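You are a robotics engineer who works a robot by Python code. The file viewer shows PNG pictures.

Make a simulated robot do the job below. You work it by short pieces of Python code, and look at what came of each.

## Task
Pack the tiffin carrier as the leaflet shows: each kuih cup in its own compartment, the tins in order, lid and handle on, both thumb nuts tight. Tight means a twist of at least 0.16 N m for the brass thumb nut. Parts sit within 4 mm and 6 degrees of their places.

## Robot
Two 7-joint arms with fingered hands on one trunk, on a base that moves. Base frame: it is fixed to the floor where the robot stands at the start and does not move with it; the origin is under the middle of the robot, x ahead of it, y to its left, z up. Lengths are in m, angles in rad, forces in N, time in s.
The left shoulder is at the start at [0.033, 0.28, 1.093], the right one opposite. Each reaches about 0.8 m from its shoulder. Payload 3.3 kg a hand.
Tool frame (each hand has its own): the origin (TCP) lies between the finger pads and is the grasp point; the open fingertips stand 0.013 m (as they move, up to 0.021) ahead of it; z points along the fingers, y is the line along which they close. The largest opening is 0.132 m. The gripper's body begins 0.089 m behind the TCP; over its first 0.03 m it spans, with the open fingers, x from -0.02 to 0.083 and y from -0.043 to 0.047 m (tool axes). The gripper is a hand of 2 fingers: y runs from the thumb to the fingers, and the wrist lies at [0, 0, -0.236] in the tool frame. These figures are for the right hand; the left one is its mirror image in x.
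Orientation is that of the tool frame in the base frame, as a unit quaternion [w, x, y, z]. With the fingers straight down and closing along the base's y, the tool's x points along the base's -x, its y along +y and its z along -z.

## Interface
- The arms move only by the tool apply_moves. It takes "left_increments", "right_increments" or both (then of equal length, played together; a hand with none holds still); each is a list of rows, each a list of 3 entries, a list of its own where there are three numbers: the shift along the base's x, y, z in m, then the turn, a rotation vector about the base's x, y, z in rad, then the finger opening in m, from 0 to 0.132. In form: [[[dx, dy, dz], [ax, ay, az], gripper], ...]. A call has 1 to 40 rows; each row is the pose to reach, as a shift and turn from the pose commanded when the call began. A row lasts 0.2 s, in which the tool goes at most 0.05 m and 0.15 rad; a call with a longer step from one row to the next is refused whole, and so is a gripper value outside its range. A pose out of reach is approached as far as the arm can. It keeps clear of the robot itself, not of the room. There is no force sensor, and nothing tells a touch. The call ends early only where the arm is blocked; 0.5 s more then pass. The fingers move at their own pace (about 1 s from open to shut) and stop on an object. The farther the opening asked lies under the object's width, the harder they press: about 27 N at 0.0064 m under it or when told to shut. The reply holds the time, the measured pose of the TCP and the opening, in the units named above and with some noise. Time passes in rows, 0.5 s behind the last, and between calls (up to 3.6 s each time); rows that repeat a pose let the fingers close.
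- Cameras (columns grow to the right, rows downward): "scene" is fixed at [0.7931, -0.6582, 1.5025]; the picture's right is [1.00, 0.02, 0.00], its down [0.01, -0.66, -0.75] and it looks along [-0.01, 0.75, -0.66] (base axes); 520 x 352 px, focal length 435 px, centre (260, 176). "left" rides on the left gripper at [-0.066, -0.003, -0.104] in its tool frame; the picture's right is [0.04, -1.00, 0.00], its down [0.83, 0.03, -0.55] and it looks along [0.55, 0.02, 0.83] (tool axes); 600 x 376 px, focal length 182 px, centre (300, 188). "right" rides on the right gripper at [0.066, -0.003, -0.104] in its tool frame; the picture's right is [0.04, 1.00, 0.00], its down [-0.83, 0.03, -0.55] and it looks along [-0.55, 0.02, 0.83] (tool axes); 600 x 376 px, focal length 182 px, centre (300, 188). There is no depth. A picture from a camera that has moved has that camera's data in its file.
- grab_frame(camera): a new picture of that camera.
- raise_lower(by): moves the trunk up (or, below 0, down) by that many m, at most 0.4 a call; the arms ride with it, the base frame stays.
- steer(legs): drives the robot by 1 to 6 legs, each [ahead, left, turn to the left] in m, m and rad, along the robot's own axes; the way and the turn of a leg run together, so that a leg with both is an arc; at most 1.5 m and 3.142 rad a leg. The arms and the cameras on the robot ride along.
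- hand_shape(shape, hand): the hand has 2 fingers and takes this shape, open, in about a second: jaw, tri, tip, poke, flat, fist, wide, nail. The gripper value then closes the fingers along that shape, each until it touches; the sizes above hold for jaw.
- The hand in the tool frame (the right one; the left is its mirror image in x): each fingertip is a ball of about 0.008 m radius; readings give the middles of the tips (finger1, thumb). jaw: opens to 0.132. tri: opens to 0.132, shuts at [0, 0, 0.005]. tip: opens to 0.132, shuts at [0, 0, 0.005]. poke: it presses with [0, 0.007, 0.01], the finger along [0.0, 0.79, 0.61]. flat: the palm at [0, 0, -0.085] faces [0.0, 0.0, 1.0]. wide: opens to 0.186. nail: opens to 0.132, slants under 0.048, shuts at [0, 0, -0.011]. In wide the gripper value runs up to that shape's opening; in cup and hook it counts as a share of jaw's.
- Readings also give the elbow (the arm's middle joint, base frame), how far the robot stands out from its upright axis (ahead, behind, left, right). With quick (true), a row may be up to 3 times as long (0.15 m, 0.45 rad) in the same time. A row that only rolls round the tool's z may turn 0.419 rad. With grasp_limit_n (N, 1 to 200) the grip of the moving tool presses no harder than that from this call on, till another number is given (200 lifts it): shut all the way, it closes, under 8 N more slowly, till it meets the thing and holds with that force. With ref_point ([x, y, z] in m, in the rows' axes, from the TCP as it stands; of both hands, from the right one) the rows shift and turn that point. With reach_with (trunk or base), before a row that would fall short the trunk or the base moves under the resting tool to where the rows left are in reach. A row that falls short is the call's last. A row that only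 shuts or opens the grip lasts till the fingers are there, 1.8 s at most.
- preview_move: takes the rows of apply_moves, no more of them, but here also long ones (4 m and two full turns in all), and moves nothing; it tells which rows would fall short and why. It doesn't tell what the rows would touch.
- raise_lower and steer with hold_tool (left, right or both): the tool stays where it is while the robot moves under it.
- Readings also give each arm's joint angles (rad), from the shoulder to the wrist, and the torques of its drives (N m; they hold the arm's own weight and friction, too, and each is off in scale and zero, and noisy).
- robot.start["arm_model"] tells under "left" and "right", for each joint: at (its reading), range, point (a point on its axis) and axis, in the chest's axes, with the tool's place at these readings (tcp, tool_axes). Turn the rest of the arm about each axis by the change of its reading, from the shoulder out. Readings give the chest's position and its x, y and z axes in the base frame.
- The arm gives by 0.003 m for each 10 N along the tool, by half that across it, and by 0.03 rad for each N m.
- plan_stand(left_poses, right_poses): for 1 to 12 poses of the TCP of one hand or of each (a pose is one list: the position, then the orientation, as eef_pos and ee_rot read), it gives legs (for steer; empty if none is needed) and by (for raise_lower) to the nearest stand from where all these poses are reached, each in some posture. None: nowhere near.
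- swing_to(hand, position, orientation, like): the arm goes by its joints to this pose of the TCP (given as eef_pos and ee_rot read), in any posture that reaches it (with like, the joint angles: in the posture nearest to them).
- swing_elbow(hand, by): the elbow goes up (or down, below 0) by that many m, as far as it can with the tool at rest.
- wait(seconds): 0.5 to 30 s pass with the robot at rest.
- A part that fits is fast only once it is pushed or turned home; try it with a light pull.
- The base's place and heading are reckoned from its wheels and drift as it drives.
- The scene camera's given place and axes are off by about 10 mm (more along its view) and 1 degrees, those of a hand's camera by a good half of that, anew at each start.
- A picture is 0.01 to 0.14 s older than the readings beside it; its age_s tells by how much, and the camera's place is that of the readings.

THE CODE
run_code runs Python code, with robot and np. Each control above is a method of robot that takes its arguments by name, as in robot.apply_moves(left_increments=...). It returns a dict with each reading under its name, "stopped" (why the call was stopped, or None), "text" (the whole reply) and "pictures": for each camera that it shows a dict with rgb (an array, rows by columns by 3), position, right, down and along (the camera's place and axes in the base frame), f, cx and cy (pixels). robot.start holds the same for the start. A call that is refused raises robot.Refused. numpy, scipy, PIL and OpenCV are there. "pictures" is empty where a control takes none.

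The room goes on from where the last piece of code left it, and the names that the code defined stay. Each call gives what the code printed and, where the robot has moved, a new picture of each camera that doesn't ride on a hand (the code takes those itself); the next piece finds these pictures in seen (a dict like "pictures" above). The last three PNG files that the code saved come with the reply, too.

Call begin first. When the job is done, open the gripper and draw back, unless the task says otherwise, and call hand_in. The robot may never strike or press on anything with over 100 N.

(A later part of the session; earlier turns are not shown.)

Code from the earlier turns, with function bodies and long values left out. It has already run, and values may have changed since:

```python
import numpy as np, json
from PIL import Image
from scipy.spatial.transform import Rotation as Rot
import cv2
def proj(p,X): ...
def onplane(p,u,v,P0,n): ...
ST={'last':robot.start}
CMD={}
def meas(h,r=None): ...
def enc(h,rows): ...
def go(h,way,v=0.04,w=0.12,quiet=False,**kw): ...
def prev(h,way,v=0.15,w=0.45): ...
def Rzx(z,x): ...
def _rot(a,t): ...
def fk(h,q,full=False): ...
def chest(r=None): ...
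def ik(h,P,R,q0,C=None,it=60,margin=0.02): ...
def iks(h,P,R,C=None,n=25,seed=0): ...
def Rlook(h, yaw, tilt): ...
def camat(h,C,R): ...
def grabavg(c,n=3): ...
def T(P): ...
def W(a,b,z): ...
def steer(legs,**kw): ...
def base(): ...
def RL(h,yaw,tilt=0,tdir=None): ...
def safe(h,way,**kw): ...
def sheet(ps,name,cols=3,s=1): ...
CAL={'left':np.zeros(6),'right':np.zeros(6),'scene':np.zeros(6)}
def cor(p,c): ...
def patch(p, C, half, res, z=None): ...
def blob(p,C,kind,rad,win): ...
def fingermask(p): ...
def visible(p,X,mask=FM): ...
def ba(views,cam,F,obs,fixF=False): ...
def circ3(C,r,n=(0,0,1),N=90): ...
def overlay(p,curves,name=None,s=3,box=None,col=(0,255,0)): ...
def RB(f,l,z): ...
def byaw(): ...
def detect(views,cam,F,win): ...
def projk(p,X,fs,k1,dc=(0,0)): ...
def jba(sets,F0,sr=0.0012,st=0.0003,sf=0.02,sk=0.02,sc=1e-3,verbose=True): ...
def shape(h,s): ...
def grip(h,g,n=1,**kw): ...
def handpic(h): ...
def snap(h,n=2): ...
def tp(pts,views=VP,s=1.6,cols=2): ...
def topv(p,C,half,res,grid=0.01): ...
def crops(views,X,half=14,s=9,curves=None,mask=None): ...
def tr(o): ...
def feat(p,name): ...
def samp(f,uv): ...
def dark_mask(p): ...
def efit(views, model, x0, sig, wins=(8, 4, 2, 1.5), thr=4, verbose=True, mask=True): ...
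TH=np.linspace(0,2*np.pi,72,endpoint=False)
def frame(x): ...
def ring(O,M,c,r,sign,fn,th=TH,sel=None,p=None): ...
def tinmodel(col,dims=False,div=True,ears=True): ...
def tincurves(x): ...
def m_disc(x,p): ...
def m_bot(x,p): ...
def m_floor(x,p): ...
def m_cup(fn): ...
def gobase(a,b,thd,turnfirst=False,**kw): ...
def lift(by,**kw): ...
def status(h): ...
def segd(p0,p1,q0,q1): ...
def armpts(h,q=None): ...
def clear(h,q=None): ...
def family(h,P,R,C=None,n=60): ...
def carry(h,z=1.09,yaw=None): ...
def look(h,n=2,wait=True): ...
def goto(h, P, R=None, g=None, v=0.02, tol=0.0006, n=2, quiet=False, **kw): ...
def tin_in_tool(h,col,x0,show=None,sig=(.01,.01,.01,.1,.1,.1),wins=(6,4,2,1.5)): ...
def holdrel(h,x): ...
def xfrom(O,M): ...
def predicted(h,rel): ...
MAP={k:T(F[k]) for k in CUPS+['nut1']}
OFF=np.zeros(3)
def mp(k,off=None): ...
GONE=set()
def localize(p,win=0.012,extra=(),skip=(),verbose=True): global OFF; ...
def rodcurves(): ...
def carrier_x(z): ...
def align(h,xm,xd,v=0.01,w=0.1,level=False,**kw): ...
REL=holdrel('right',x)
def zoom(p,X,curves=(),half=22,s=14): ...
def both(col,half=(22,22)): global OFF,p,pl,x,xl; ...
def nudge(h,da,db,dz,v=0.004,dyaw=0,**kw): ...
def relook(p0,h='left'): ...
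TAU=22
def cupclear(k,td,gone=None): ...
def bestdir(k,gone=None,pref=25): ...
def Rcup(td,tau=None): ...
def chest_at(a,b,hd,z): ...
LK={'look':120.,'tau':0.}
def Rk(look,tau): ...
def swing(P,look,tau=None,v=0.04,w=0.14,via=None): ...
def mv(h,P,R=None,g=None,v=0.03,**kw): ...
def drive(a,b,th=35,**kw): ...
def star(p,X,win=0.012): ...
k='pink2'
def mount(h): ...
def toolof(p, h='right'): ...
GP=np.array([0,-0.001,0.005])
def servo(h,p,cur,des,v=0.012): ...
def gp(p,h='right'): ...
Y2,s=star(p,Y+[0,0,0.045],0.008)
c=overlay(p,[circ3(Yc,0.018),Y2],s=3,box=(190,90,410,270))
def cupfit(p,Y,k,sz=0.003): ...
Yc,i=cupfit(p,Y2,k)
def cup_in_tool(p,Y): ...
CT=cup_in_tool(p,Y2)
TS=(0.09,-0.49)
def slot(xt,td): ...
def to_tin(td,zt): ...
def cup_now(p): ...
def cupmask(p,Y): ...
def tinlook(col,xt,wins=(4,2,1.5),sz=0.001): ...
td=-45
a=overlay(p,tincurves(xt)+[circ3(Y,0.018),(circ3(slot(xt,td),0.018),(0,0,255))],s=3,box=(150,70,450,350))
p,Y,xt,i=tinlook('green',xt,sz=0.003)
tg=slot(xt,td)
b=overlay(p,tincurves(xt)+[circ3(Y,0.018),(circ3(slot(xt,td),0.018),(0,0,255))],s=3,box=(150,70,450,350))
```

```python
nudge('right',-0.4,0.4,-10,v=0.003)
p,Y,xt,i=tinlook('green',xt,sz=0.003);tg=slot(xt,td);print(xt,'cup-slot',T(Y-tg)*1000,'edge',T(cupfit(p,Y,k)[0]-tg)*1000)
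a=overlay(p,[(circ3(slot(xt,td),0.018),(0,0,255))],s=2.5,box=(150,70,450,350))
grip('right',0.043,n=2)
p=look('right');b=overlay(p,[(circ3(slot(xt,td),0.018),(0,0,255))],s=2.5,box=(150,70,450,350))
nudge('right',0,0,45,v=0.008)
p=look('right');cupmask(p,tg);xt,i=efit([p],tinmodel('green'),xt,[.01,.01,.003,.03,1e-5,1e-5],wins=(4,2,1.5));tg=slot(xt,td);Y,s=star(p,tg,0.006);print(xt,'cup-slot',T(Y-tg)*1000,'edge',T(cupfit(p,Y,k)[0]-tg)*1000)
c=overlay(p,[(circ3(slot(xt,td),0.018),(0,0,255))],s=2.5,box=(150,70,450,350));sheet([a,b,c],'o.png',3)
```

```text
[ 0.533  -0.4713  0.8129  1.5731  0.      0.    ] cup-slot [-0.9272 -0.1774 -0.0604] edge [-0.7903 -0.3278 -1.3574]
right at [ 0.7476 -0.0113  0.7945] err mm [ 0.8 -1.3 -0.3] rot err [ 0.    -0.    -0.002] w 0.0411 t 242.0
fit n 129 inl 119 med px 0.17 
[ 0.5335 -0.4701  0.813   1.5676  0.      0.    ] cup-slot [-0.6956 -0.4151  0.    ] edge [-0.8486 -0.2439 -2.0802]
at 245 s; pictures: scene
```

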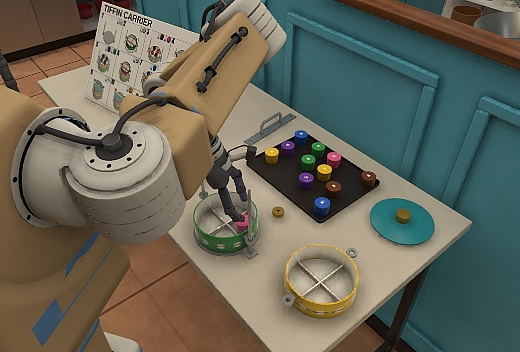

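```python
LOG=[]
def pick(k,td=None,opening=0.05):
    global CT
    td=bestdir(k)[0] if td is None else td
    P=CMD['right'][0].copy();P[2]=1.005;mv('right',P,v=0.025)
    grip('right',opening,quiet=True)
    t=np.radians(td);wr=MAP[k][:2]-0.088*np.array([np.cos(t),np.sin(t)])
    a0=float(np.clip(wr[0]-0.54,0.10,0.215));b0=float(np.clip(wr[1]+0.05,-0.46,-0.25))
    swing(CMD['right'][0],td+180)
    drive(a0,b0,35)
    mv('right',mp(k)+[0,0,0.205]-0.4*(mp(k)-CMD['right'][0])*[1,1,0]*0,v=0.04) if np.linalg.norm(T(CMD['right'][0])[:2]-[0.535,-0.462])<0.0 else None
    P=(mp(k)+CMD['right'][0])/2;P[2]=1.0;mv('right',P,v=0.04)
    mv('right',mp(k)+[0,0,0.12],v=0.04)
    p=look('right');Y,s=star(p,mp(k),0.015);assert s>8,('star',s);d=T(Y-mp(k))
    if np.linalg.norm(d)>0.0135: raise RuntimeError('cup not where expected %s'%d)
    OFF[:2]+=d[:2];servo('right',p,gp(p),Y+[0,0,0.03],v=0.025)
    p=look('right');Y,s=star(p,Y,0.006);Yc,i=cupfit(p,Y,k);assert s>8 and np.linalg.norm((Yc-Y)[:2])<0.002 and i['inl']>15,('hover',s,Yc-Y,i['inl'])
    servo('right',p,gp(p),Y+[0,0,0.008],v=0.01)
    p=look('right');Y,s=star(p,Y,0.005);assert s>8
    servo('right',p,gp(p),Y+[0,0,-0.0065],v=0.005)
    p=look('right');Y,s=star(p,Y,0.005);assert s>8;d=Y+[0,0,-0.0065]-gp(p);e0=np.round(T(d)*1000,1)
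    if np.linalg.norm(d)>0.0012: servo('right',p,gp(p),Y+[0,0,-0.0065],v=0.004);p=look('right');Y,s=star(p,Y,0.005)
    CT=cup_in_tool(p,Y)
    grip('right',0.02,n=2,grasp_limit_n=5,quiet=True);w=ST['last']['right_gripper_width']
    nudge('right',0,0,40,v=0.008)
    p=look('right');Y=cup_now(p);Yc,i=cupfit(p,Y,k);ct=cup_in_tool(p,Yc)
    LOG.append(overlay(p,[Y],s=2,box=(175,70,425,320)))
    print(k,'td',td,'stand',np.round([a0,b0],3),'err',e0,'w',w,ST['last']['right_gripper_width'],'CT',np.round(CT*1000,1),'edge',np.round(ct*1000,1),i['inl'])
    assert 0.027<ST['last']['right_gripper_width']<0.037 and np.linalg.norm(ct-CT)<0.005,'grasp bad'
    CT=cup_in_tool(p,Y);GONE.add(k)
def place(k,td,col,zt):
    to_tin(td,zt)
    p=look('right');Y=cup_now(p);cupmask(p,Y);c=carrier_x(zt)
    xt,i=efit([p],tinmodel(col),c,[.01,.01,.001,.01,1e-5,1e-5],wins=(8,5,3,2),verbose=False)
    assert i['inl']>35 and np.linalg.norm(xt[:2]-c[:2])<0.014,('tin fit',xt,c,i['inl'])
    OFF[:2]+=xt[:2]-c[:2];xt[2]=zt
    tg=slot(xt,td);servo('right',p,Y,[tg[0],tg[1],Y[2]])
    nudge('right',0,0,(zt+0.052-Y[2])*1000,v=0.02)
    p,Y,xt,i=tinlook(col,xt,sz=0.002);tg=slot(xt,td);assert i['inl']>50 and np.linalg.norm((Y-tg)[:2])<0.008,('mid',i['inl'],Y-tg)
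    servo('right',p,Y,tg+[0,0,0.009],v=0.008)
    p,Y,xt,i=tinlook(col,xt,sz=0.003);tg=slot(xt,td);assert i['inl']>45 and np.linalg.norm(Y-tg-[0,0,0.009])<0.005,('low',i['inl'],Y-tg)
    servo('right',p,Y,tg-[0,0,0.0003],v=0.003)
    p,Y,xt,i=tinlook(col,xt,sz=0.003);tg=slot(xt,td);e1=np.round(T(Y-tg)*1000,1)
    if np.linalg.norm((Y-tg)[:2])>0.0015 or (Y-tg)[2]>0.001:
        nudge('right',0,0,1.5);nudge('right',-e1[0],-e1[1],0);nudge('right',0,0,-1.8-max(0,e1[2]));p,Y,xt,i=tinlook(col,xt,sz=0.003);tg=slot(xt,td);print('  redo',e1);e1=np.round(T(Y-tg)*1000,1)
    grip('right',0.043,n=2,quiet=True);nudge('right',0,0,45,v=0.008)
    p=look('right');cupmask(p,tg);xt,i=efit([p],tinmodel(col),xt,[.01,.01,.003,.03,1e-5,1e-5],wins=(4,2,1.5),verbose=False);tg=slot(xt,td);Y,s=star(p,tg,0.006)
    c=carrier_x(zt);OFF[:2]+=xt[:2]-c[:2]
    print(k,'placed td',td,'held err',e1,'final mm',np.round(T(Y-tg)*1000,1),'edge',np.round(T(cupfit(p,Y,k)[0]-tg)*1000,1),'tin',xt[:4],i['inl'],'t',ST['last']['time_s'])
    LOG.append(overlay(p,[(circ3(tg,0.018),(0,0,255))],s=2,box=(175,70,425,320)))
LOG=[c[:500,:500]*0][:0]
try:
    pick('brown1');place('brown1',45,'green',0.813)
finally:
    if LOG: sheet(LOG,'o.png',min(4,len(LOG)))
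```

```text
base a,b,th [ 0.2053 -0.4669] 0.614 stopped None t 252.8
brown1 td 50 stand [ 0.202 -0.46 ] err [-0.7 -0.3 -1.9] w 0.03 0.0305 CT [ 2.9 -0.5 -2. ] edge [ 4.5  0.2 -4.4] 31
base a,b,th [ 0.091 -0.503] 0.61 stopped None t 270.2
brown1 placed td 45 held err [ 0.2 -0.1  0.2] final mm [0.1 0.2 0. ] edge [-0.4 -0.5 -6.1] tin [ 0.5351 -0.4698  0.8136  1.5705] 119 t 282.2
at 282 s; pictures: scene, o.png
```

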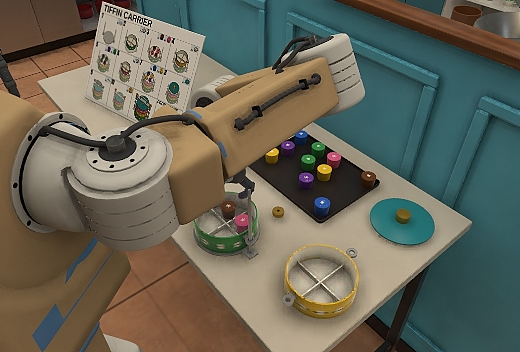

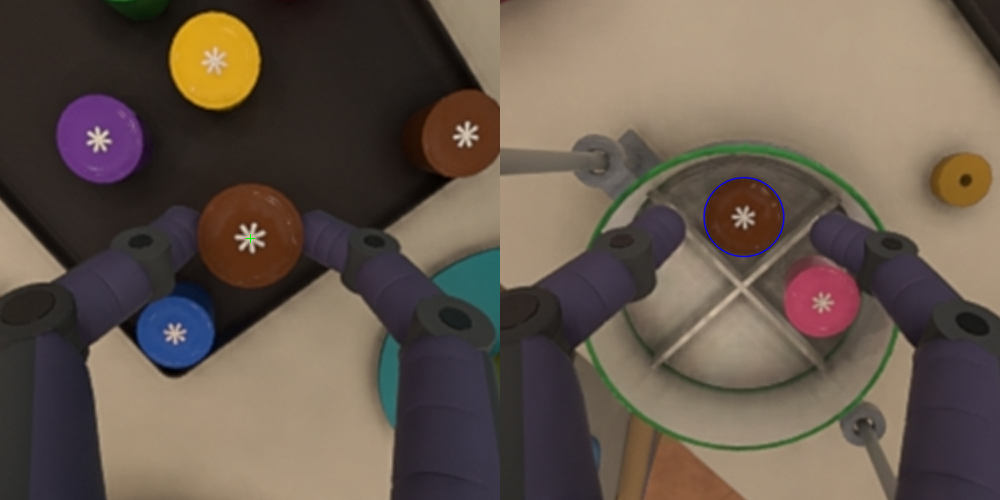

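```python
def run(jobs):
    global LOG
    LOG=[]
    try:
        for k,td,col,zt in jobs: pick(k);place(k,td,col,zt)
    finally:
        if LOG: sheet(LOG,'o.png',min(4,len(LOG)))
run([('brown2',-135,'green',0.813)])
```

```text
base a,b,th [ 0.219  -0.4615] 0.611 stopped None t 286.9
brown2 td 25 stand [ 0.215 -0.46 ] err [-0.2  0.8 -0.4] w 0.0318 0.0315 CT [ 2.4 -1.8 -0.6] edge [1.8 0.2 1.5] 25
base a,b,th [ 0.0874 -0.5025] 0.607 stopped None t 307.5
brown2 placed td -135 held err [-0.5  0.5  0.8] final mm [-0.6  0.8  0. ] edge [-0.   1.4 -6.6] tin [ 0.5344 -0.4725  0.8128  1.5731] 116 t 318.9
at 319 s; pictures: scene, o.png
```

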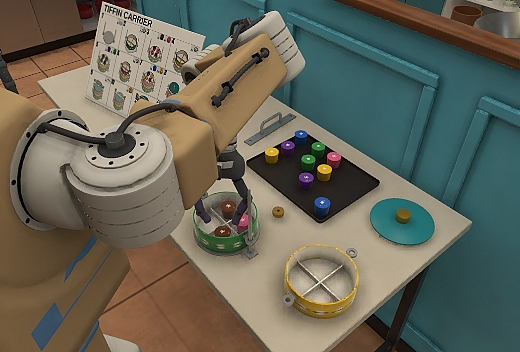

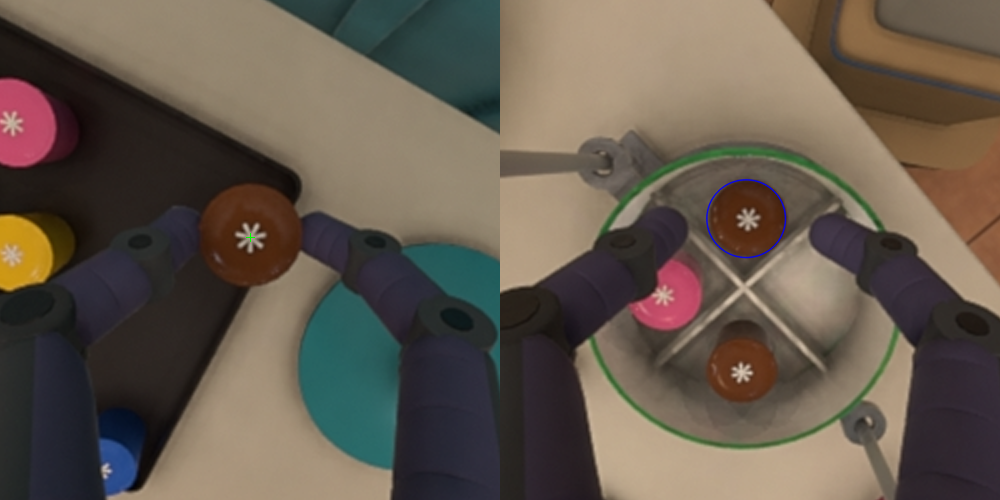

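```python
run([('pink1',135,'green',0.813)])
def checktin(col,zt,names,fn='chk.png'):
    p=look('right');xt,i=efit([p],tinmodel(col,div=False),carrier_x(zt),[.01,.01,.003,.003,1e-5,1e-5],wins=(4,2,1.5),verbose=False)
    xt,i=efit([p],tinmodel(col),xt,[.002,.002,.002,.01,1e-5,1e-5],wins=(2,1.5),verbose=False)
    for td in(45,-45,-135,135):
        tg=slot(xt,td);Y,s=star(p,tg,0.008);u,v=proj(p,Y+W(0.009,0,0));print(td,np.round(T(Y-tg)*1000,1),round(s,1),np.asarray(p['rgb'])[int(v),int(u)])
    im=topv(p,W(xt[0],xt[1],xt[2]-0.016),0.11,0.0003);Image.fromarray(im).save(fn);print(xt)
nudge('right',0,0,20,v=0.01);grip('right',0.11,quiet=True) if False else None
checktin('green',0.813,None)
```

```text
base a,b,th [ 0.2167 -0.4666] 0.609 stopped None t 328.5
pink1 td 35 stand [ 0.215 -0.458] err [ 0.3 -0.5 -1.2] w 0.0306 0.0304 CT [ 2.2 -1.9 -0.9] edge [ 2.4  1.1 -1.2] 36
NOT MOVED: right hand would fall short: row 8, 9, 10, 11 (row 8: joint 3, 7 at its end (1 is at the shoulder); short by 0.003 m and 1.763 rad; another posture of the arm reaches the last pose; with reach_with the robot looks for a place from which the rows are in reach)
Traceback (most recent call last):
  File "code63", line 6, in run
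    for k,td,col,zt in jobs: pick(k);place(k,td,col,zt)
                                     ~~~~~^^^^^^^^^^^^^
  File "code62", line 33, in place
    to_tin(td,zt)
    ~~~~~~^^^^^^^
  File "code59", line 23, in to_tin
    swing(tgt,look_)
    ~~~~~^^^^^^^^^^^
  File "code57", line 10, in swing
    if r is None or r['stopped']: raise RuntimeError('swing failed')
                                  ^^^^^^^^^^^^^^^^^^^^^^^^^^^^^^^^^^
RuntimeError: swing failed
at 345 s; pictures: scene, o.png
```

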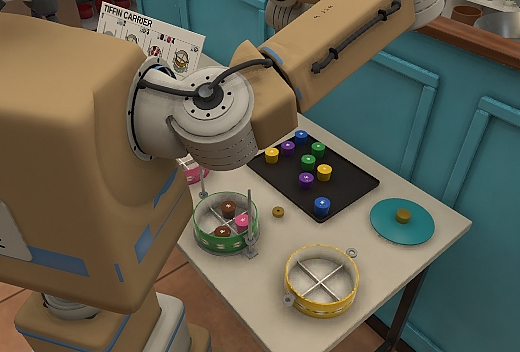

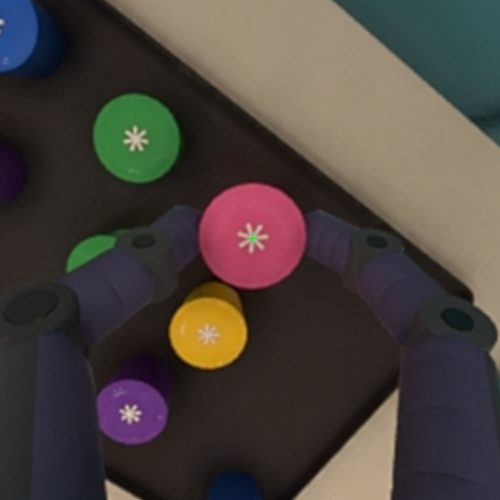

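```python
swing0=swing
def swing(P,look,tau=None,**kw):
    tau=TAU if tau is None else tau
    n=int(np.ceil(abs(look-LK['look'])/140+1e-9));P0=CMD['right'][0].copy();l0,t0=LK['look'],LK['tau'];n=max(n,1)
    for i in range(1,n+1): swing0(P0+(np.array(P)-P0)*i/n,l0+(look-l0)*i/n,t0+(tau-t0)*i/n,**kw)
_to_tin=to_tin
def to_tin(td,zt):
    look_={45:225,-45:135,-135:45,135:-45}[td]
    a0,b0,_=base();tgt=slot(carrier_x(zt),td)+W(a0-TS[0]-OFF[0],b0-TS[1]-OFF[1],0);tgt[2]=1.005
    if CMD['right'][0][2]<0.99:
        P=CMD['right'][0].copy();P[2]=0.93;mv('right',P,v=0.03)
        mid=(CMD['right'][0]+tgt)/2;mid[2]=1.0
        if np.linalg.norm(T(mid)[:2]-[0.535,-0.462])<0.2: mid=CMD['right'][0].copy();mid[2]=1.0
        mv('right',mid,v=0.035)
    swing(tgt,look_)
    drive(*TS,35)
LOG=[]
place('pink1',135,'green',0.813);status('right')
def checktin(col,zt,fn='chk.png'):
    p=look('right');xt,i=efit([p],tinmodel(col,div=False),carrier_x(zt),[.01,.01,.003,.003,1e-5,1e-5],wins=(4,2,1.5),verbose=False)
    xt,i=efit([p],tinmodel(col),xt,[.002,.002,.002,.01,1e-5,1e-5],wins=(2,1.5),verbose=False)
    for td in(45,-45,-135,135):
        tg=slot(xt,td);Y,s=star(p,tg,0.008);u,v=proj(p,Y+W(0.011,0,0));print(td,np.round(T(Y-tg)*1000,1),round(s,1),np.asarray(p['rgb'])[int(v),int(u)])
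    im=topv(p,W(xt[0],xt[1],xt[2]-0.016),0.11,0.0004);Image.fromarray(im).save(fn);print(xt)
checktin('green',0.813)
```

```text
base a,b,th [ 0.091  -0.5032] 0.606 stopped None t 355.1
pink1 placed td 135 held err [-1.3  0.4  0.4] final mm [-1.4  1.3  0. ] edge [-1.3  0.9 -2.5] tin [ 0.5333 -0.4716  0.8121  1.5725] 107 t 366.8
right tcp [ 0.5069 -0.4447  0.8382] elbow [ 0.5619 -0.7155  1.202 ] q [1.543, 0.695, -1.936, 1.723, -0.894, 0.164, 2.419] w 0.0428
45 [ 0.4 -0.1  0. ] 55.0 [105  62  38]
-45 [-0.4 -1.2  0. ] 34.6 [204  90 113]
-135 [-0.5  0.3  0. ] 49.7 [96 52 26]
135 [-1.4  1.2  0. ] 36.0 [202  76 106]
[ 0.5333 -0.4715  0.8121  1.5734 -0.     -0.    ]
at 367 s; pictures: scene, chk.png
```

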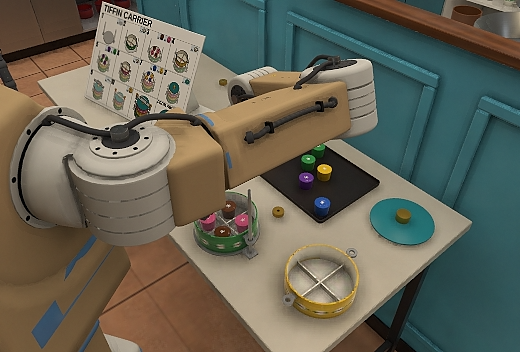

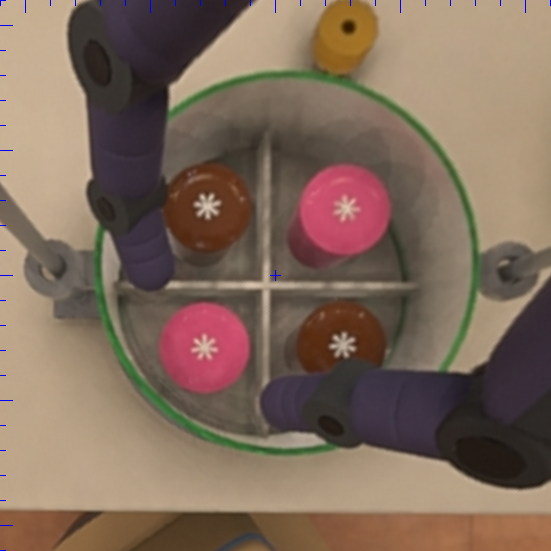

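```python
def fixcup(k,td,col,zt,xt=None):
    global CT
    p=look('right');xt,i=efit([p],tinmodel(col),carrier_x(zt),[.01,.01,.003,.01,1e-5,1e-5],wins=(4,2,1.5),verbose=False);tg=slot(xt,td);Y,s=star(p,tg,0.008)
    servo('right',p,gp(p),Y+[0,0,0.008],v=0.01)
    p=look('right');Y,s=star(p,Y,0.005);servo('right',p,gp(p),Y+[0,0,-0.0065],v=0.005)
    p=look('right');Y,s=star(p,Y,0.005);CT=cup_in_tool(p,Y);print('CT',CT)
    grip('right',0.02,n=2,grasp_limit_n=5,quiet=True);nudge('right',0,0,3)
    for it in range(2):
        p,Y,xt,i=tinlook(col,xt,sz=0.003);tg=slot(xt,td);print('held',T(Y-tg)*1000)
        if np.linalg.norm((Y-tg)[:2])<0.0005: break
        servo('right',p,Y,[tg[0],tg[1],Y[2]],v=0.003)
    nudge('right',0,0,-3.3);p,Y,xt,i=tinlook(col,xt,sz=0.003);print('down',T(Y-slot(xt,td))*1000)
    grip('right',0.043,n=2,quiet=True);nudge('right',0,0,45,v=0.008)
fixcup('pink1',135,'green',0.813);checktin('green',0.813)
```

```text
CT [ 0.0027 -0.0008 -0.0009]
held [-1.7652  1.7893  2.4026]
held [ 0.3058 -0.1371  2.5193]
down [ 0.3535 -0.2916 -0.934 ]
45 [-0.   0.5  0. ] 51.2 [115  74  50]
-45 [-0.2 -0.8  0. ] 31.1 [194  84 106]
-135 [0.1 0.1 0. ] 46.5 [93 50 26]
135 [-0.4 -0.5  0. ] 33.0 [194  72 102]
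[ 0.534  -0.4717  0.8125  1.5586 -0.     -0.    ]
at 379 s; pictures: scene, chk.png
```

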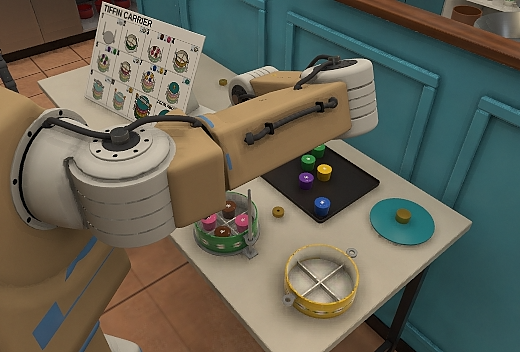

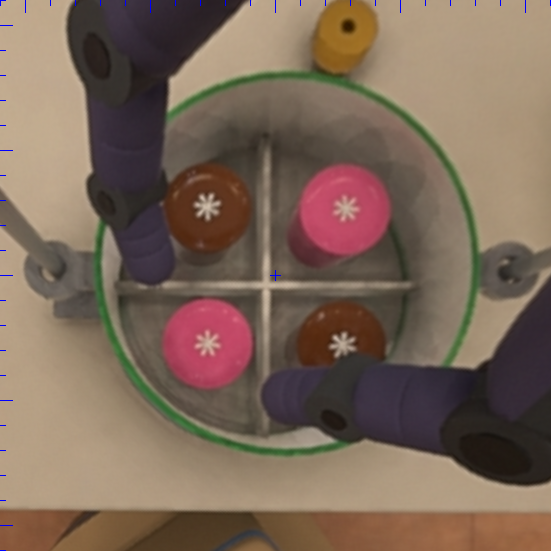

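```python
P=CMD['right'][0].copy();P[2]=1.005;mv('right',P,v=0.025)
swing(RB(0.38,-0.24,1.01),30,0)
drive(0.12,-0.43,20);shape('right','wide');grip('right',0.168,quiet=True)
MAP['yel']=np.array([0.5889,-0.7021,0.8075]);MAP['pnk']=np.array([0.5726,-0.2168,0.8075])
mv('right',mp('yel')+[0,0,0.2]);status('right')
p=look('right');localize(p)
mv('right',mp('yel')+[0,0,0.06],v=0.025)
p=look('right');xy,i=efit([p],tinmodel('yellow'),[*T(mp('yel')),0,0,0],[.02,.02,.005,.1,1e-5,1e-5],wins=(8,4,2,1.5));print(xy,T(mp('yel')))
overlay(p,tincurves(xy),'o.png',s=2);
```

```text
base a,b,th [ 0.1146 -0.4355] 0.35 stopped None t 386.0
right tcp [ 0.5891 -0.7117  1.0089] elbow [ 0.4427 -0.8634  1.3372] q [2.416, 1.004, -2.349, 1.93, -1.379, 0.363, 0.883] w 0.1681
OFF [ 0.0019 -0.0087 -0.0105] n 8 res [0.  0.1 0.1 0.1 0.1 0.2 0.2 0.2]
fit n 160 inl 156 med px 0.11 
[ 0.5881 -0.7127  0.8063 -0.0108  0.     -0.    ] [ 0.5883 -0.7114  0.8075]
at 392 s; pictures: scene, o.png
```

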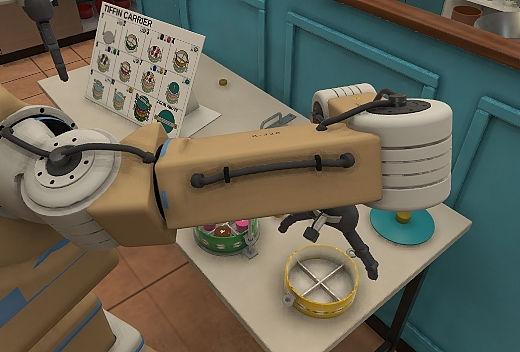

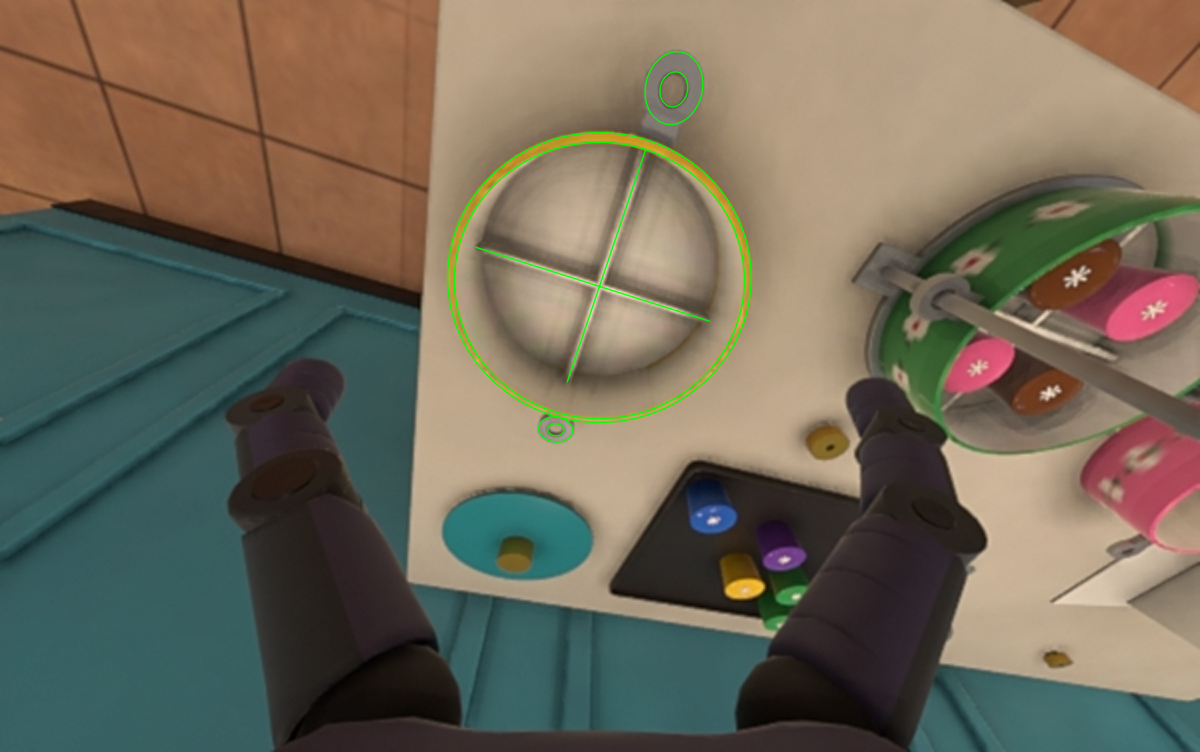

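```python
def picktin(col,x,look_):
    global REL
    swing(CMD['right'][0],look_,0)
    for z in(0.03,0.008,-0.0095):
        p=look('right');x0=x;x,i=efit([p],tinmodel(col),x,[.01,.01,.003,.05,1e-5,1e-5],wins=(6,4,2,1.5),verbose=False)
        assert i['inl']>90,('tin moved?',x,i['inl'])
        servo('right',p,toolof(p)[0],W(x[0],x[1],x[2]+z),v=0.008)
    p=look('right');x,i=efit([p],tinmodel(col),x,[.01,.01,.003,.05,1e-5,1e-5],wins=(6,4,2,1.5),verbose=False);assert i['inl']>90,('tin moved?',x,i['inl'])
    d=W(x[0],x[1],x[2]-0.0095)-toolof(p)[0];print('before closing',np.round(T(d)*1000,1))
    if np.linalg.norm(d)>0.001: mv('right',CMD['right'][0]+d,v=0.004)
    grip('right',0.15,grasp_limit_n=13,quiet=True);grip('right',0.125,n=3,quiet=True)
    nudge('right',0,0,30,v=0.005)
    x,p=tin_in_tool('right',col,x+[0,0,0.03,0,0,0],'o.png');REL=holdrel('right',x);return x
LK['look']=15.
x=picktin('yellow',xy,np.degrees(xy[3])+30)
```

```text
before closing [ 0.1 -0.4 -0.3]
fit n 138 inl 119 med px 0.18 
tin [ 0.5868 -0.711   0.8361 -0.0103  0.0107  0.0025] in tool mm [ 1.4  1.4 -9. ] w 0.1346 [[-0.0006, 0.0757, 0.0036], [0.0007, -0.0755, 0.004]]
at 403 s; pictures: scene, o.png
```

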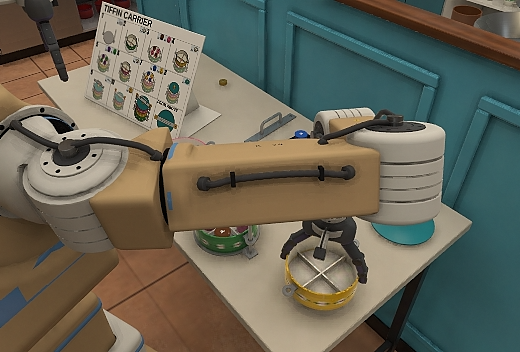

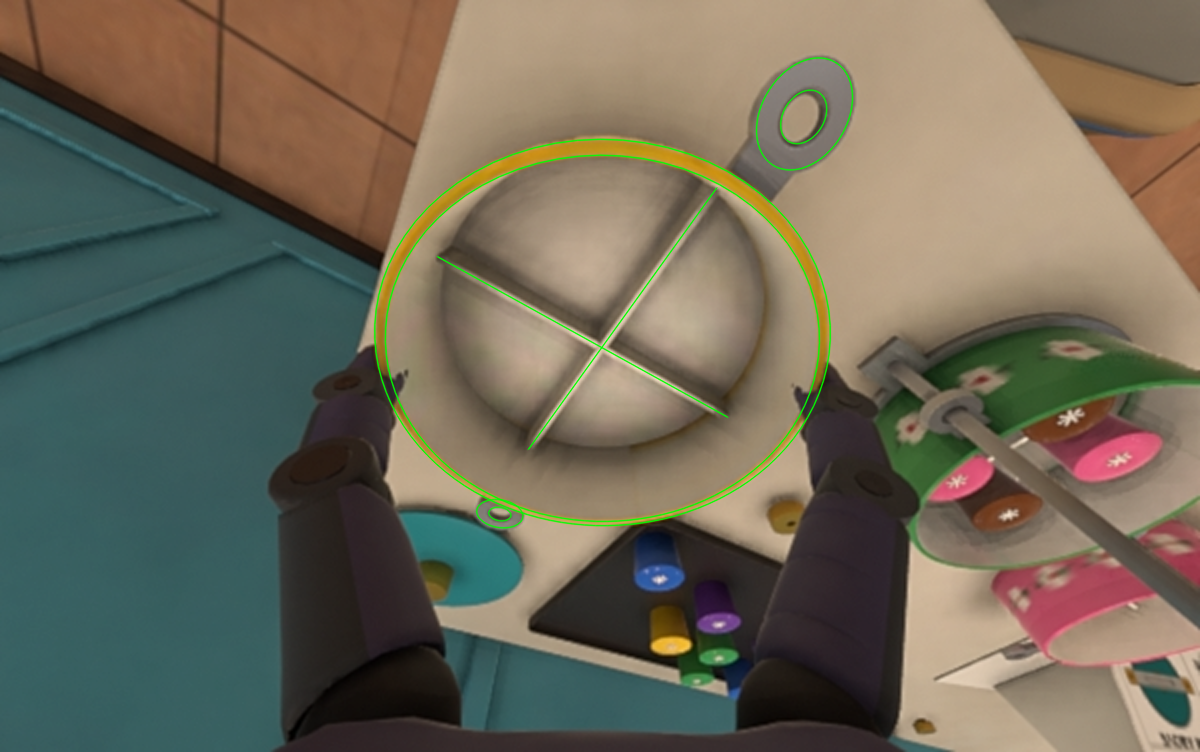

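```python
P=CMD['right'][0].copy();P[2]=1.01;mv('right',P,v=0.025)
c=carrier_x(0);swing(W(c[0],c[1],1.03),np.degrees(c[3])+30,0,v=0.025,w=0.1)
r=safe('left',[(mp([0.50,-0.236,1.0]),RL('left',-85,12,-50),None)],w=0.15)
pl=look('left');localize(pl,0.008)
x,p=tin_in_tool('right','yellow',predicted('right',REL));localize(p,0.006,skip=('blue2',));REL=holdrel('right',x)
a=overlay(p,rodcurves()+tincurves(x),s=2.5,box=(100,0,500,376))
align('right',x,carrier_x(0.975),v=0.012)
both('yellow');Image.fromarray(a).save('o.png')
```

```text
left at [0.5403 0.1429 1.0003] err mm [-1.3 -1.1  0.3] rot err [-0.005  0.006 -0.001] w 0.1318 t 411.4
OFF [ 0.0049 -0.0117 -0.0075] n 6 res [0.1 0.1 0.3 0.3 0.5 0.6]
fit n 141 inl 127 med px 0.12 
tin [ 0.5385 -0.4712  1.0378  1.56   -0.0013  0.0129] in tool mm [ 0.3 -0.4 -7.9] w 0.134 [[-0.0006, 0.0757, 0.0036], [0.0001, -0.0758, 0.0042]]
OFF [ 0.0005 -0.0087 -0.0103] n 7 res [0.  0.1 0.2 0.2 0.2 0.3 0.3]
move mm [ -3.4   0.1 -62.8] turn deg [-0.   -0.   -0.01]
fit n 144 inl 125 med px 0.15 
tin [ 0.5325 -0.4718  0.9736  1.5572 -0.0039  0.0099] in tool mm [-0.2  0.8 -6.8] w 0.1339 [[-0.0006, 0.0757, 0.0036], [0.0001, -0.0758, 0.0042]]
OFF [-0.0004 -0.0096 -0.0104] n 4 res [0.  0.1 0.1 0.1]
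R: tin-carrier mm [-1.8  0.1] yaw mrad -2.6
OFF [ 0.0048 -0.0109 -0.0102] n 6 res [0.1 0.2 0.2 0.4 0.4 0.5]
fit n 90 inl 76 med px 0.13 
L: tin-carrier mm [-4.  2.] yaw mrad -13.8 [ 0.5354 -0.4713  0.9758  1.5463 -0.0198  0.0006]
at 415 s; pictures: scene, z.png, o.png
```

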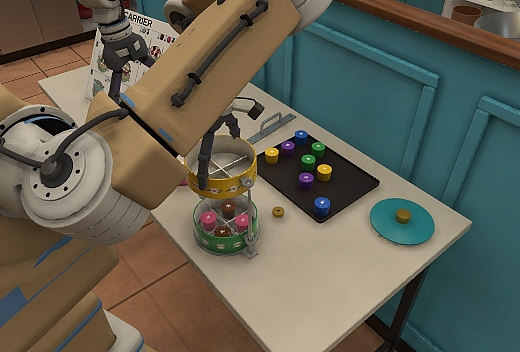

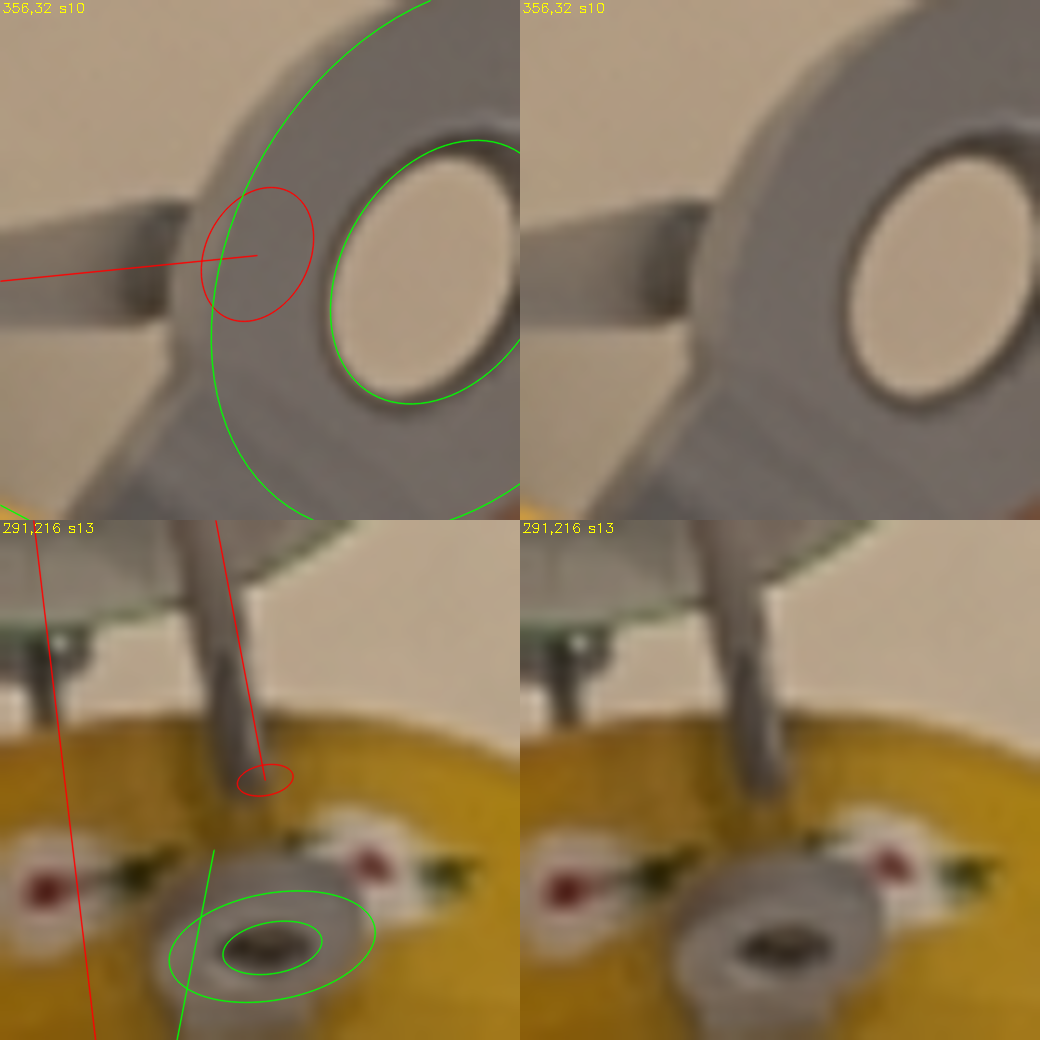

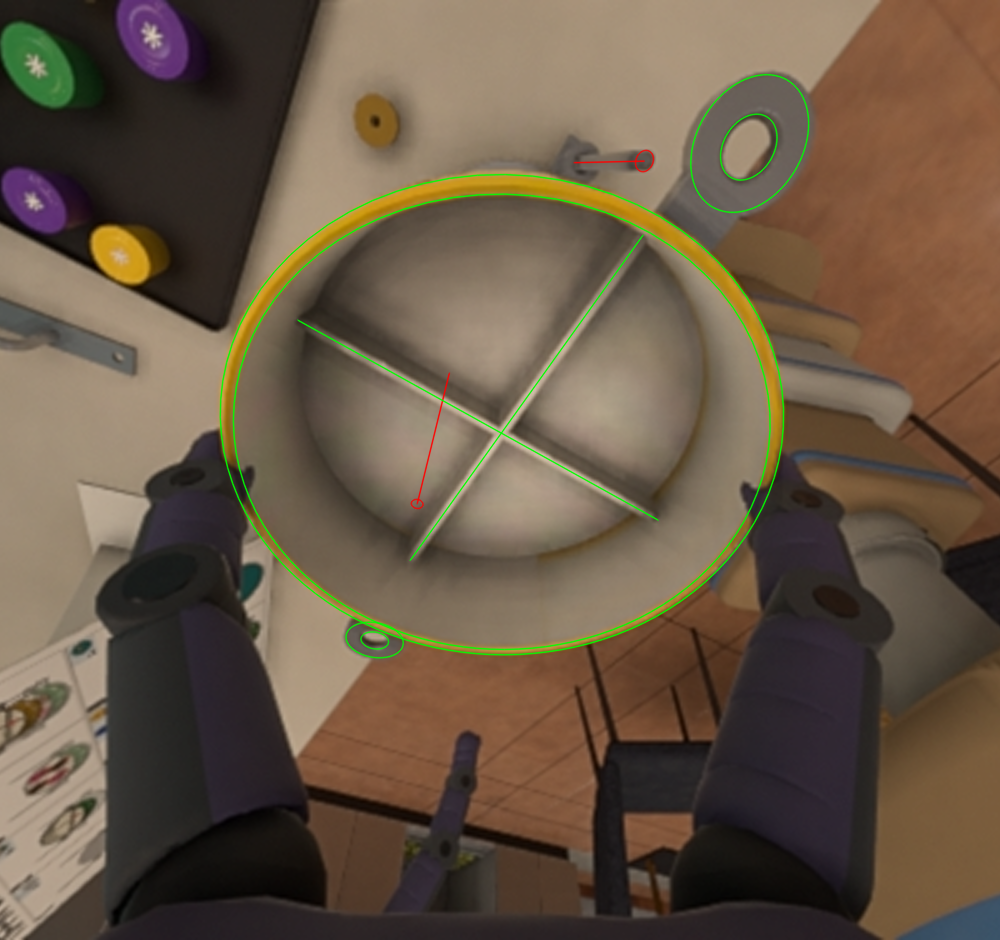

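```python
nudge('right',1.4,0,-11.5,v=0.004)
both('yellow')
```

```text
fit n 142 inl 129 med px 0.16 
tin [ 0.5341 -0.4741  0.962   1.559  -0.0045  0.0099] in tool mm [ 1.2  0.8 -7. ] w 0.1339 [[-0.0006, 0.0757, 0.0036], [0.0001, -0.0758, 0.0042]]
OFF [-0.0001 -0.0108 -0.0096] n 4 res [0.  0.2 0.2 0.3]
R: tin-carrier mm [-0.4 -1. ] yaw mrad -1.7
OFF [ 0.0048 -0.011  -0.0098] n 6 res [0.1 0.2 0.2 0.4 0.4 0.5]
fit n 94 inl 79 med px 0.14 
L: tin-carrier mm [-2.5  2.2] yaw mrad -22.3 [ 0.5369 -0.4712  0.9648  1.5381 -0.0192 -0.0013]
at 416 s; pictures: scene, z.png
```

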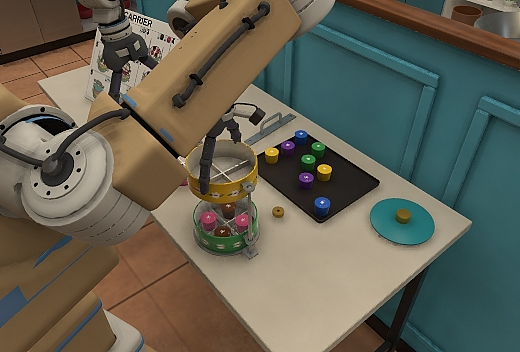

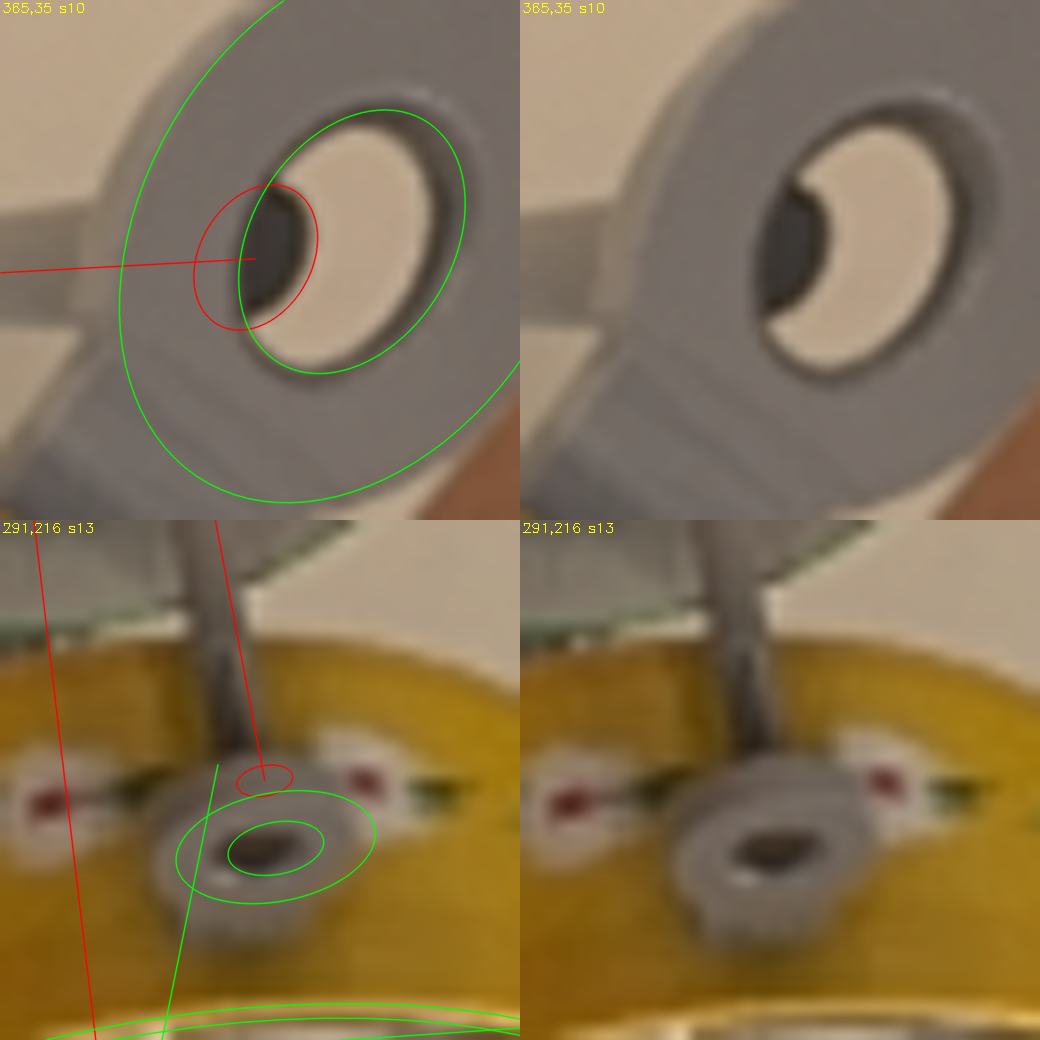

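```python
nudge('right',0.4,0.7,0)
nudge('right',0,0,-15,v=0.002)
both('yellow')
```

```text
fit n 146 inl 127 med px 0.17 
tin [ 0.535  -0.4725  0.9464  1.5577 -0.0025  0.0113] in tool mm [-0.8  1.3 -5.9] w 0.1339 [[-0.0006, 0.0757, 0.0036], [0.0001, -0.0758, 0.0042]]
OFF [-0.0012 -0.0104 -0.011 ] n 4 res [0.1 0.1 0.2 0.3]
R: tin-carrier mm [1.6 0.3] yaw mrad -1.5
OFF [ 0.0047 -0.0109 -0.0105] n 6 res [0.1 0.2 0.2 0.4 0.5 0.5]
fit n 102 inl 89 med px 0.15 
L: tin-carrier mm [-1.3  2.6] yaw mrad -4.0 [ 0.538  -0.4707  0.9498  1.5558 -0.0197  0.0019]
at 419 s; pictures: scene, z.png
```

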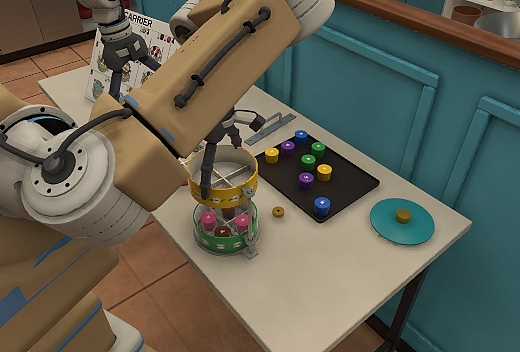

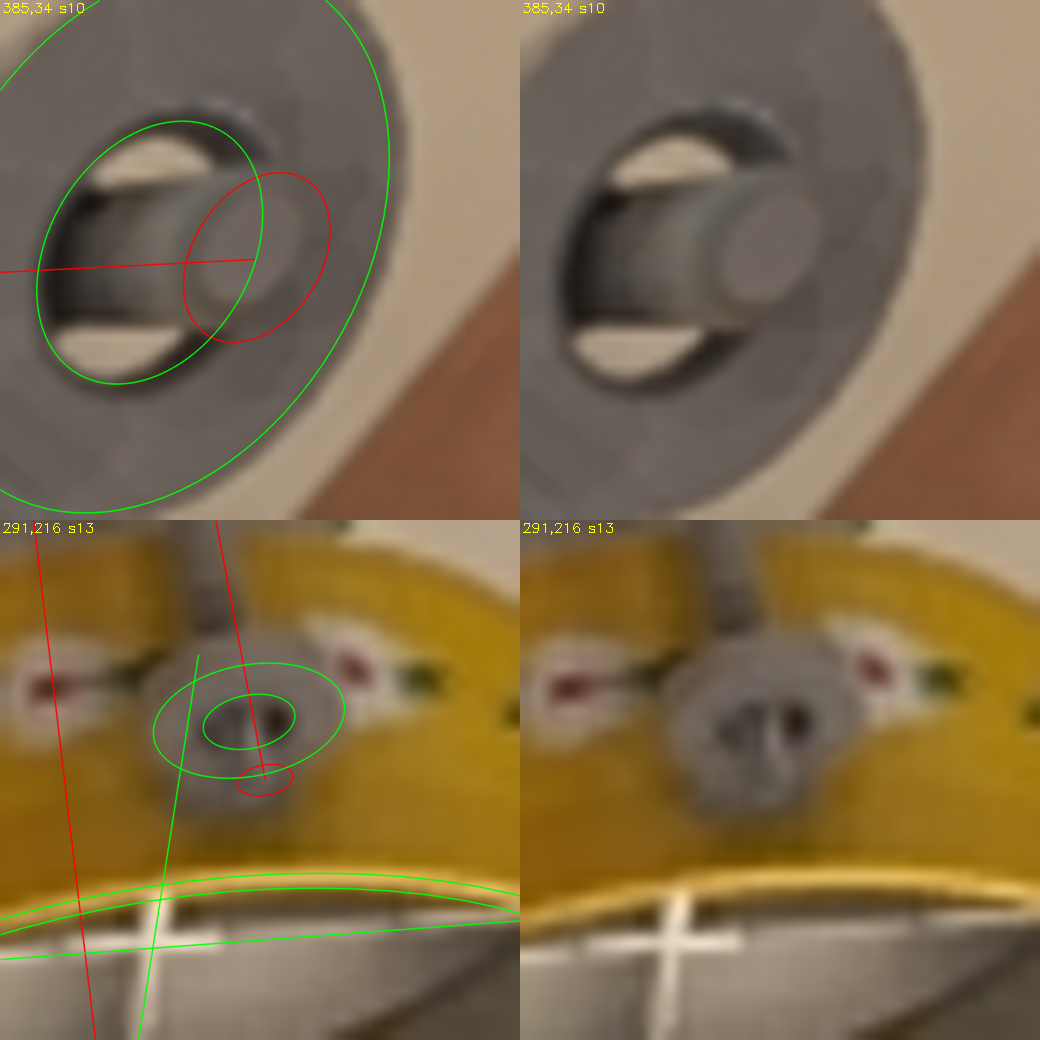

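```python
nudge('right',-0.7,0,-40,v=0.005);nudge('right',0,0,-37,v=0.005)
x,p=tin_in_tool('right','yellow',predicted('right',REL));PL0=pl
def seat(col,x,steps):
    xl=x.copy();xl[:2]+=[0.003,0.001]
    for d in steps:
        if d: nudge('right',0,0,d,v=0.002)
        q=relook(PL0);xl[2]+=d/1000;xl,i=efit([q],tinmodel(col,ears=False),xl,[.002,.002,.005,.02,.01,.01],wins=(3,2,1.5),verbose=False)
        print(d,xl,i['inl'],'cmd z %.4f'%CMD['right'][0][2],'meas',meas('right')[0][2],ST['last']['right_joint torques'][:4])
    return q
q=seat('yellow',x,(0,-4))
p=look('right')
sheet([zoom(p,mp([0.5346,-0.5498,0.858]),(),40,8),overlay(q,[],s=5,box=(240,140,368,268))],'o.png',2)
```

```text
fit n 144 inl 132 med px 0.17 
tin [ 0.5339 -0.472   0.8698  1.5551  0.0028  0.0116] in tool mm [-1.3  0.8 -6.5] w 0.1341 [[-0.0006, 0.0757, 0.0036], [0.0001, -0.0758, 0.0042]]
0 [ 0.537  -0.4703  0.8735  1.5548 -0.0159  0.0058] 86 cmd z 0.8637 meas 0.8633 [13.74, 0.2, 4.24, -1.05]
-4 [ 0.5374 -0.4705  0.8694  1.5587 -0.0156  0.0094] 86 cmd z 0.8597 meas 0.8588 [13.94, -0.35, 4.2, -0.51]
at 425 s; pictures: scene, o.png
```

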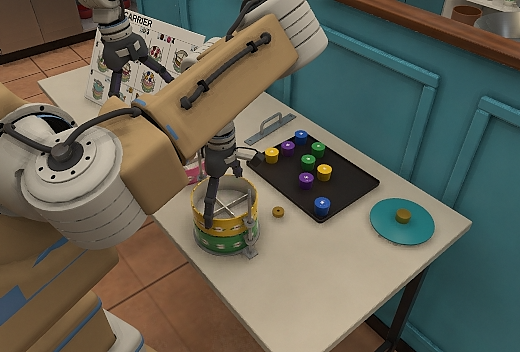

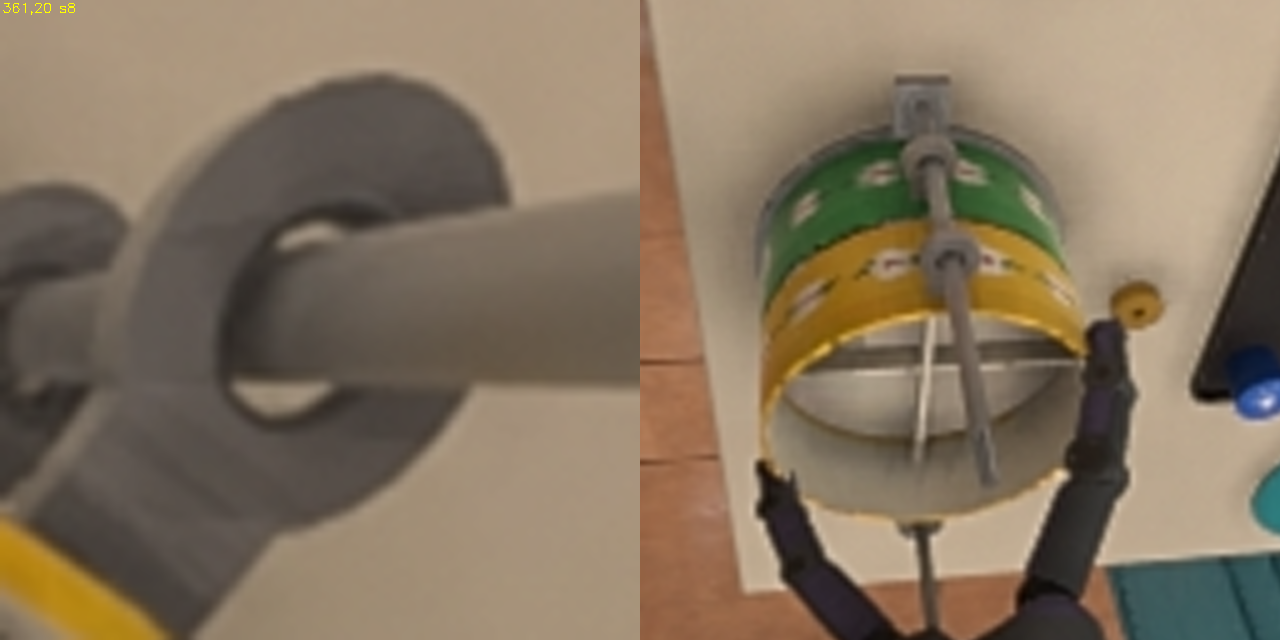

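```python
x[2]-=0.001
q=seat('yellow',x,(0,-3,-2,-2,-2))
```

```text
0 [ 0.5371 -0.47    0.8698  1.5587 -0.0166  0.0096] 86 cmd z 0.8597 meas 0.8589 [13.46, -0.28, 4.07, -0.88]
-3 [ 0.537  -0.4705  0.8663  1.5572 -0.0146  0.0083] 90 cmd z 0.8567 meas 0.8566 [13.43, -0.53, 3.98, -1.28]
-2 [ 0.5371 -0.4691  0.8655  1.5578 -0.0141  0.0076] 87 cmd z 0.8547 meas 0.8546 [13.28, 0.41, 4.05, -0.7]
-2 [ 0.537  -0.4689  0.865   1.5563 -0.0081  0.0012] 89 cmd z 0.8527 meas 0.8533 [11.61, 0.32, 3.39, -0.55]
-2 [ 0.5369 -0.4687  0.8652  1.5564 -0.0074  0.0011] 87 cmd z 0.8507 meas 0.8528 [9.7, -0.91, 2.64, -0.83]
at 427 s; pictures: scene
```

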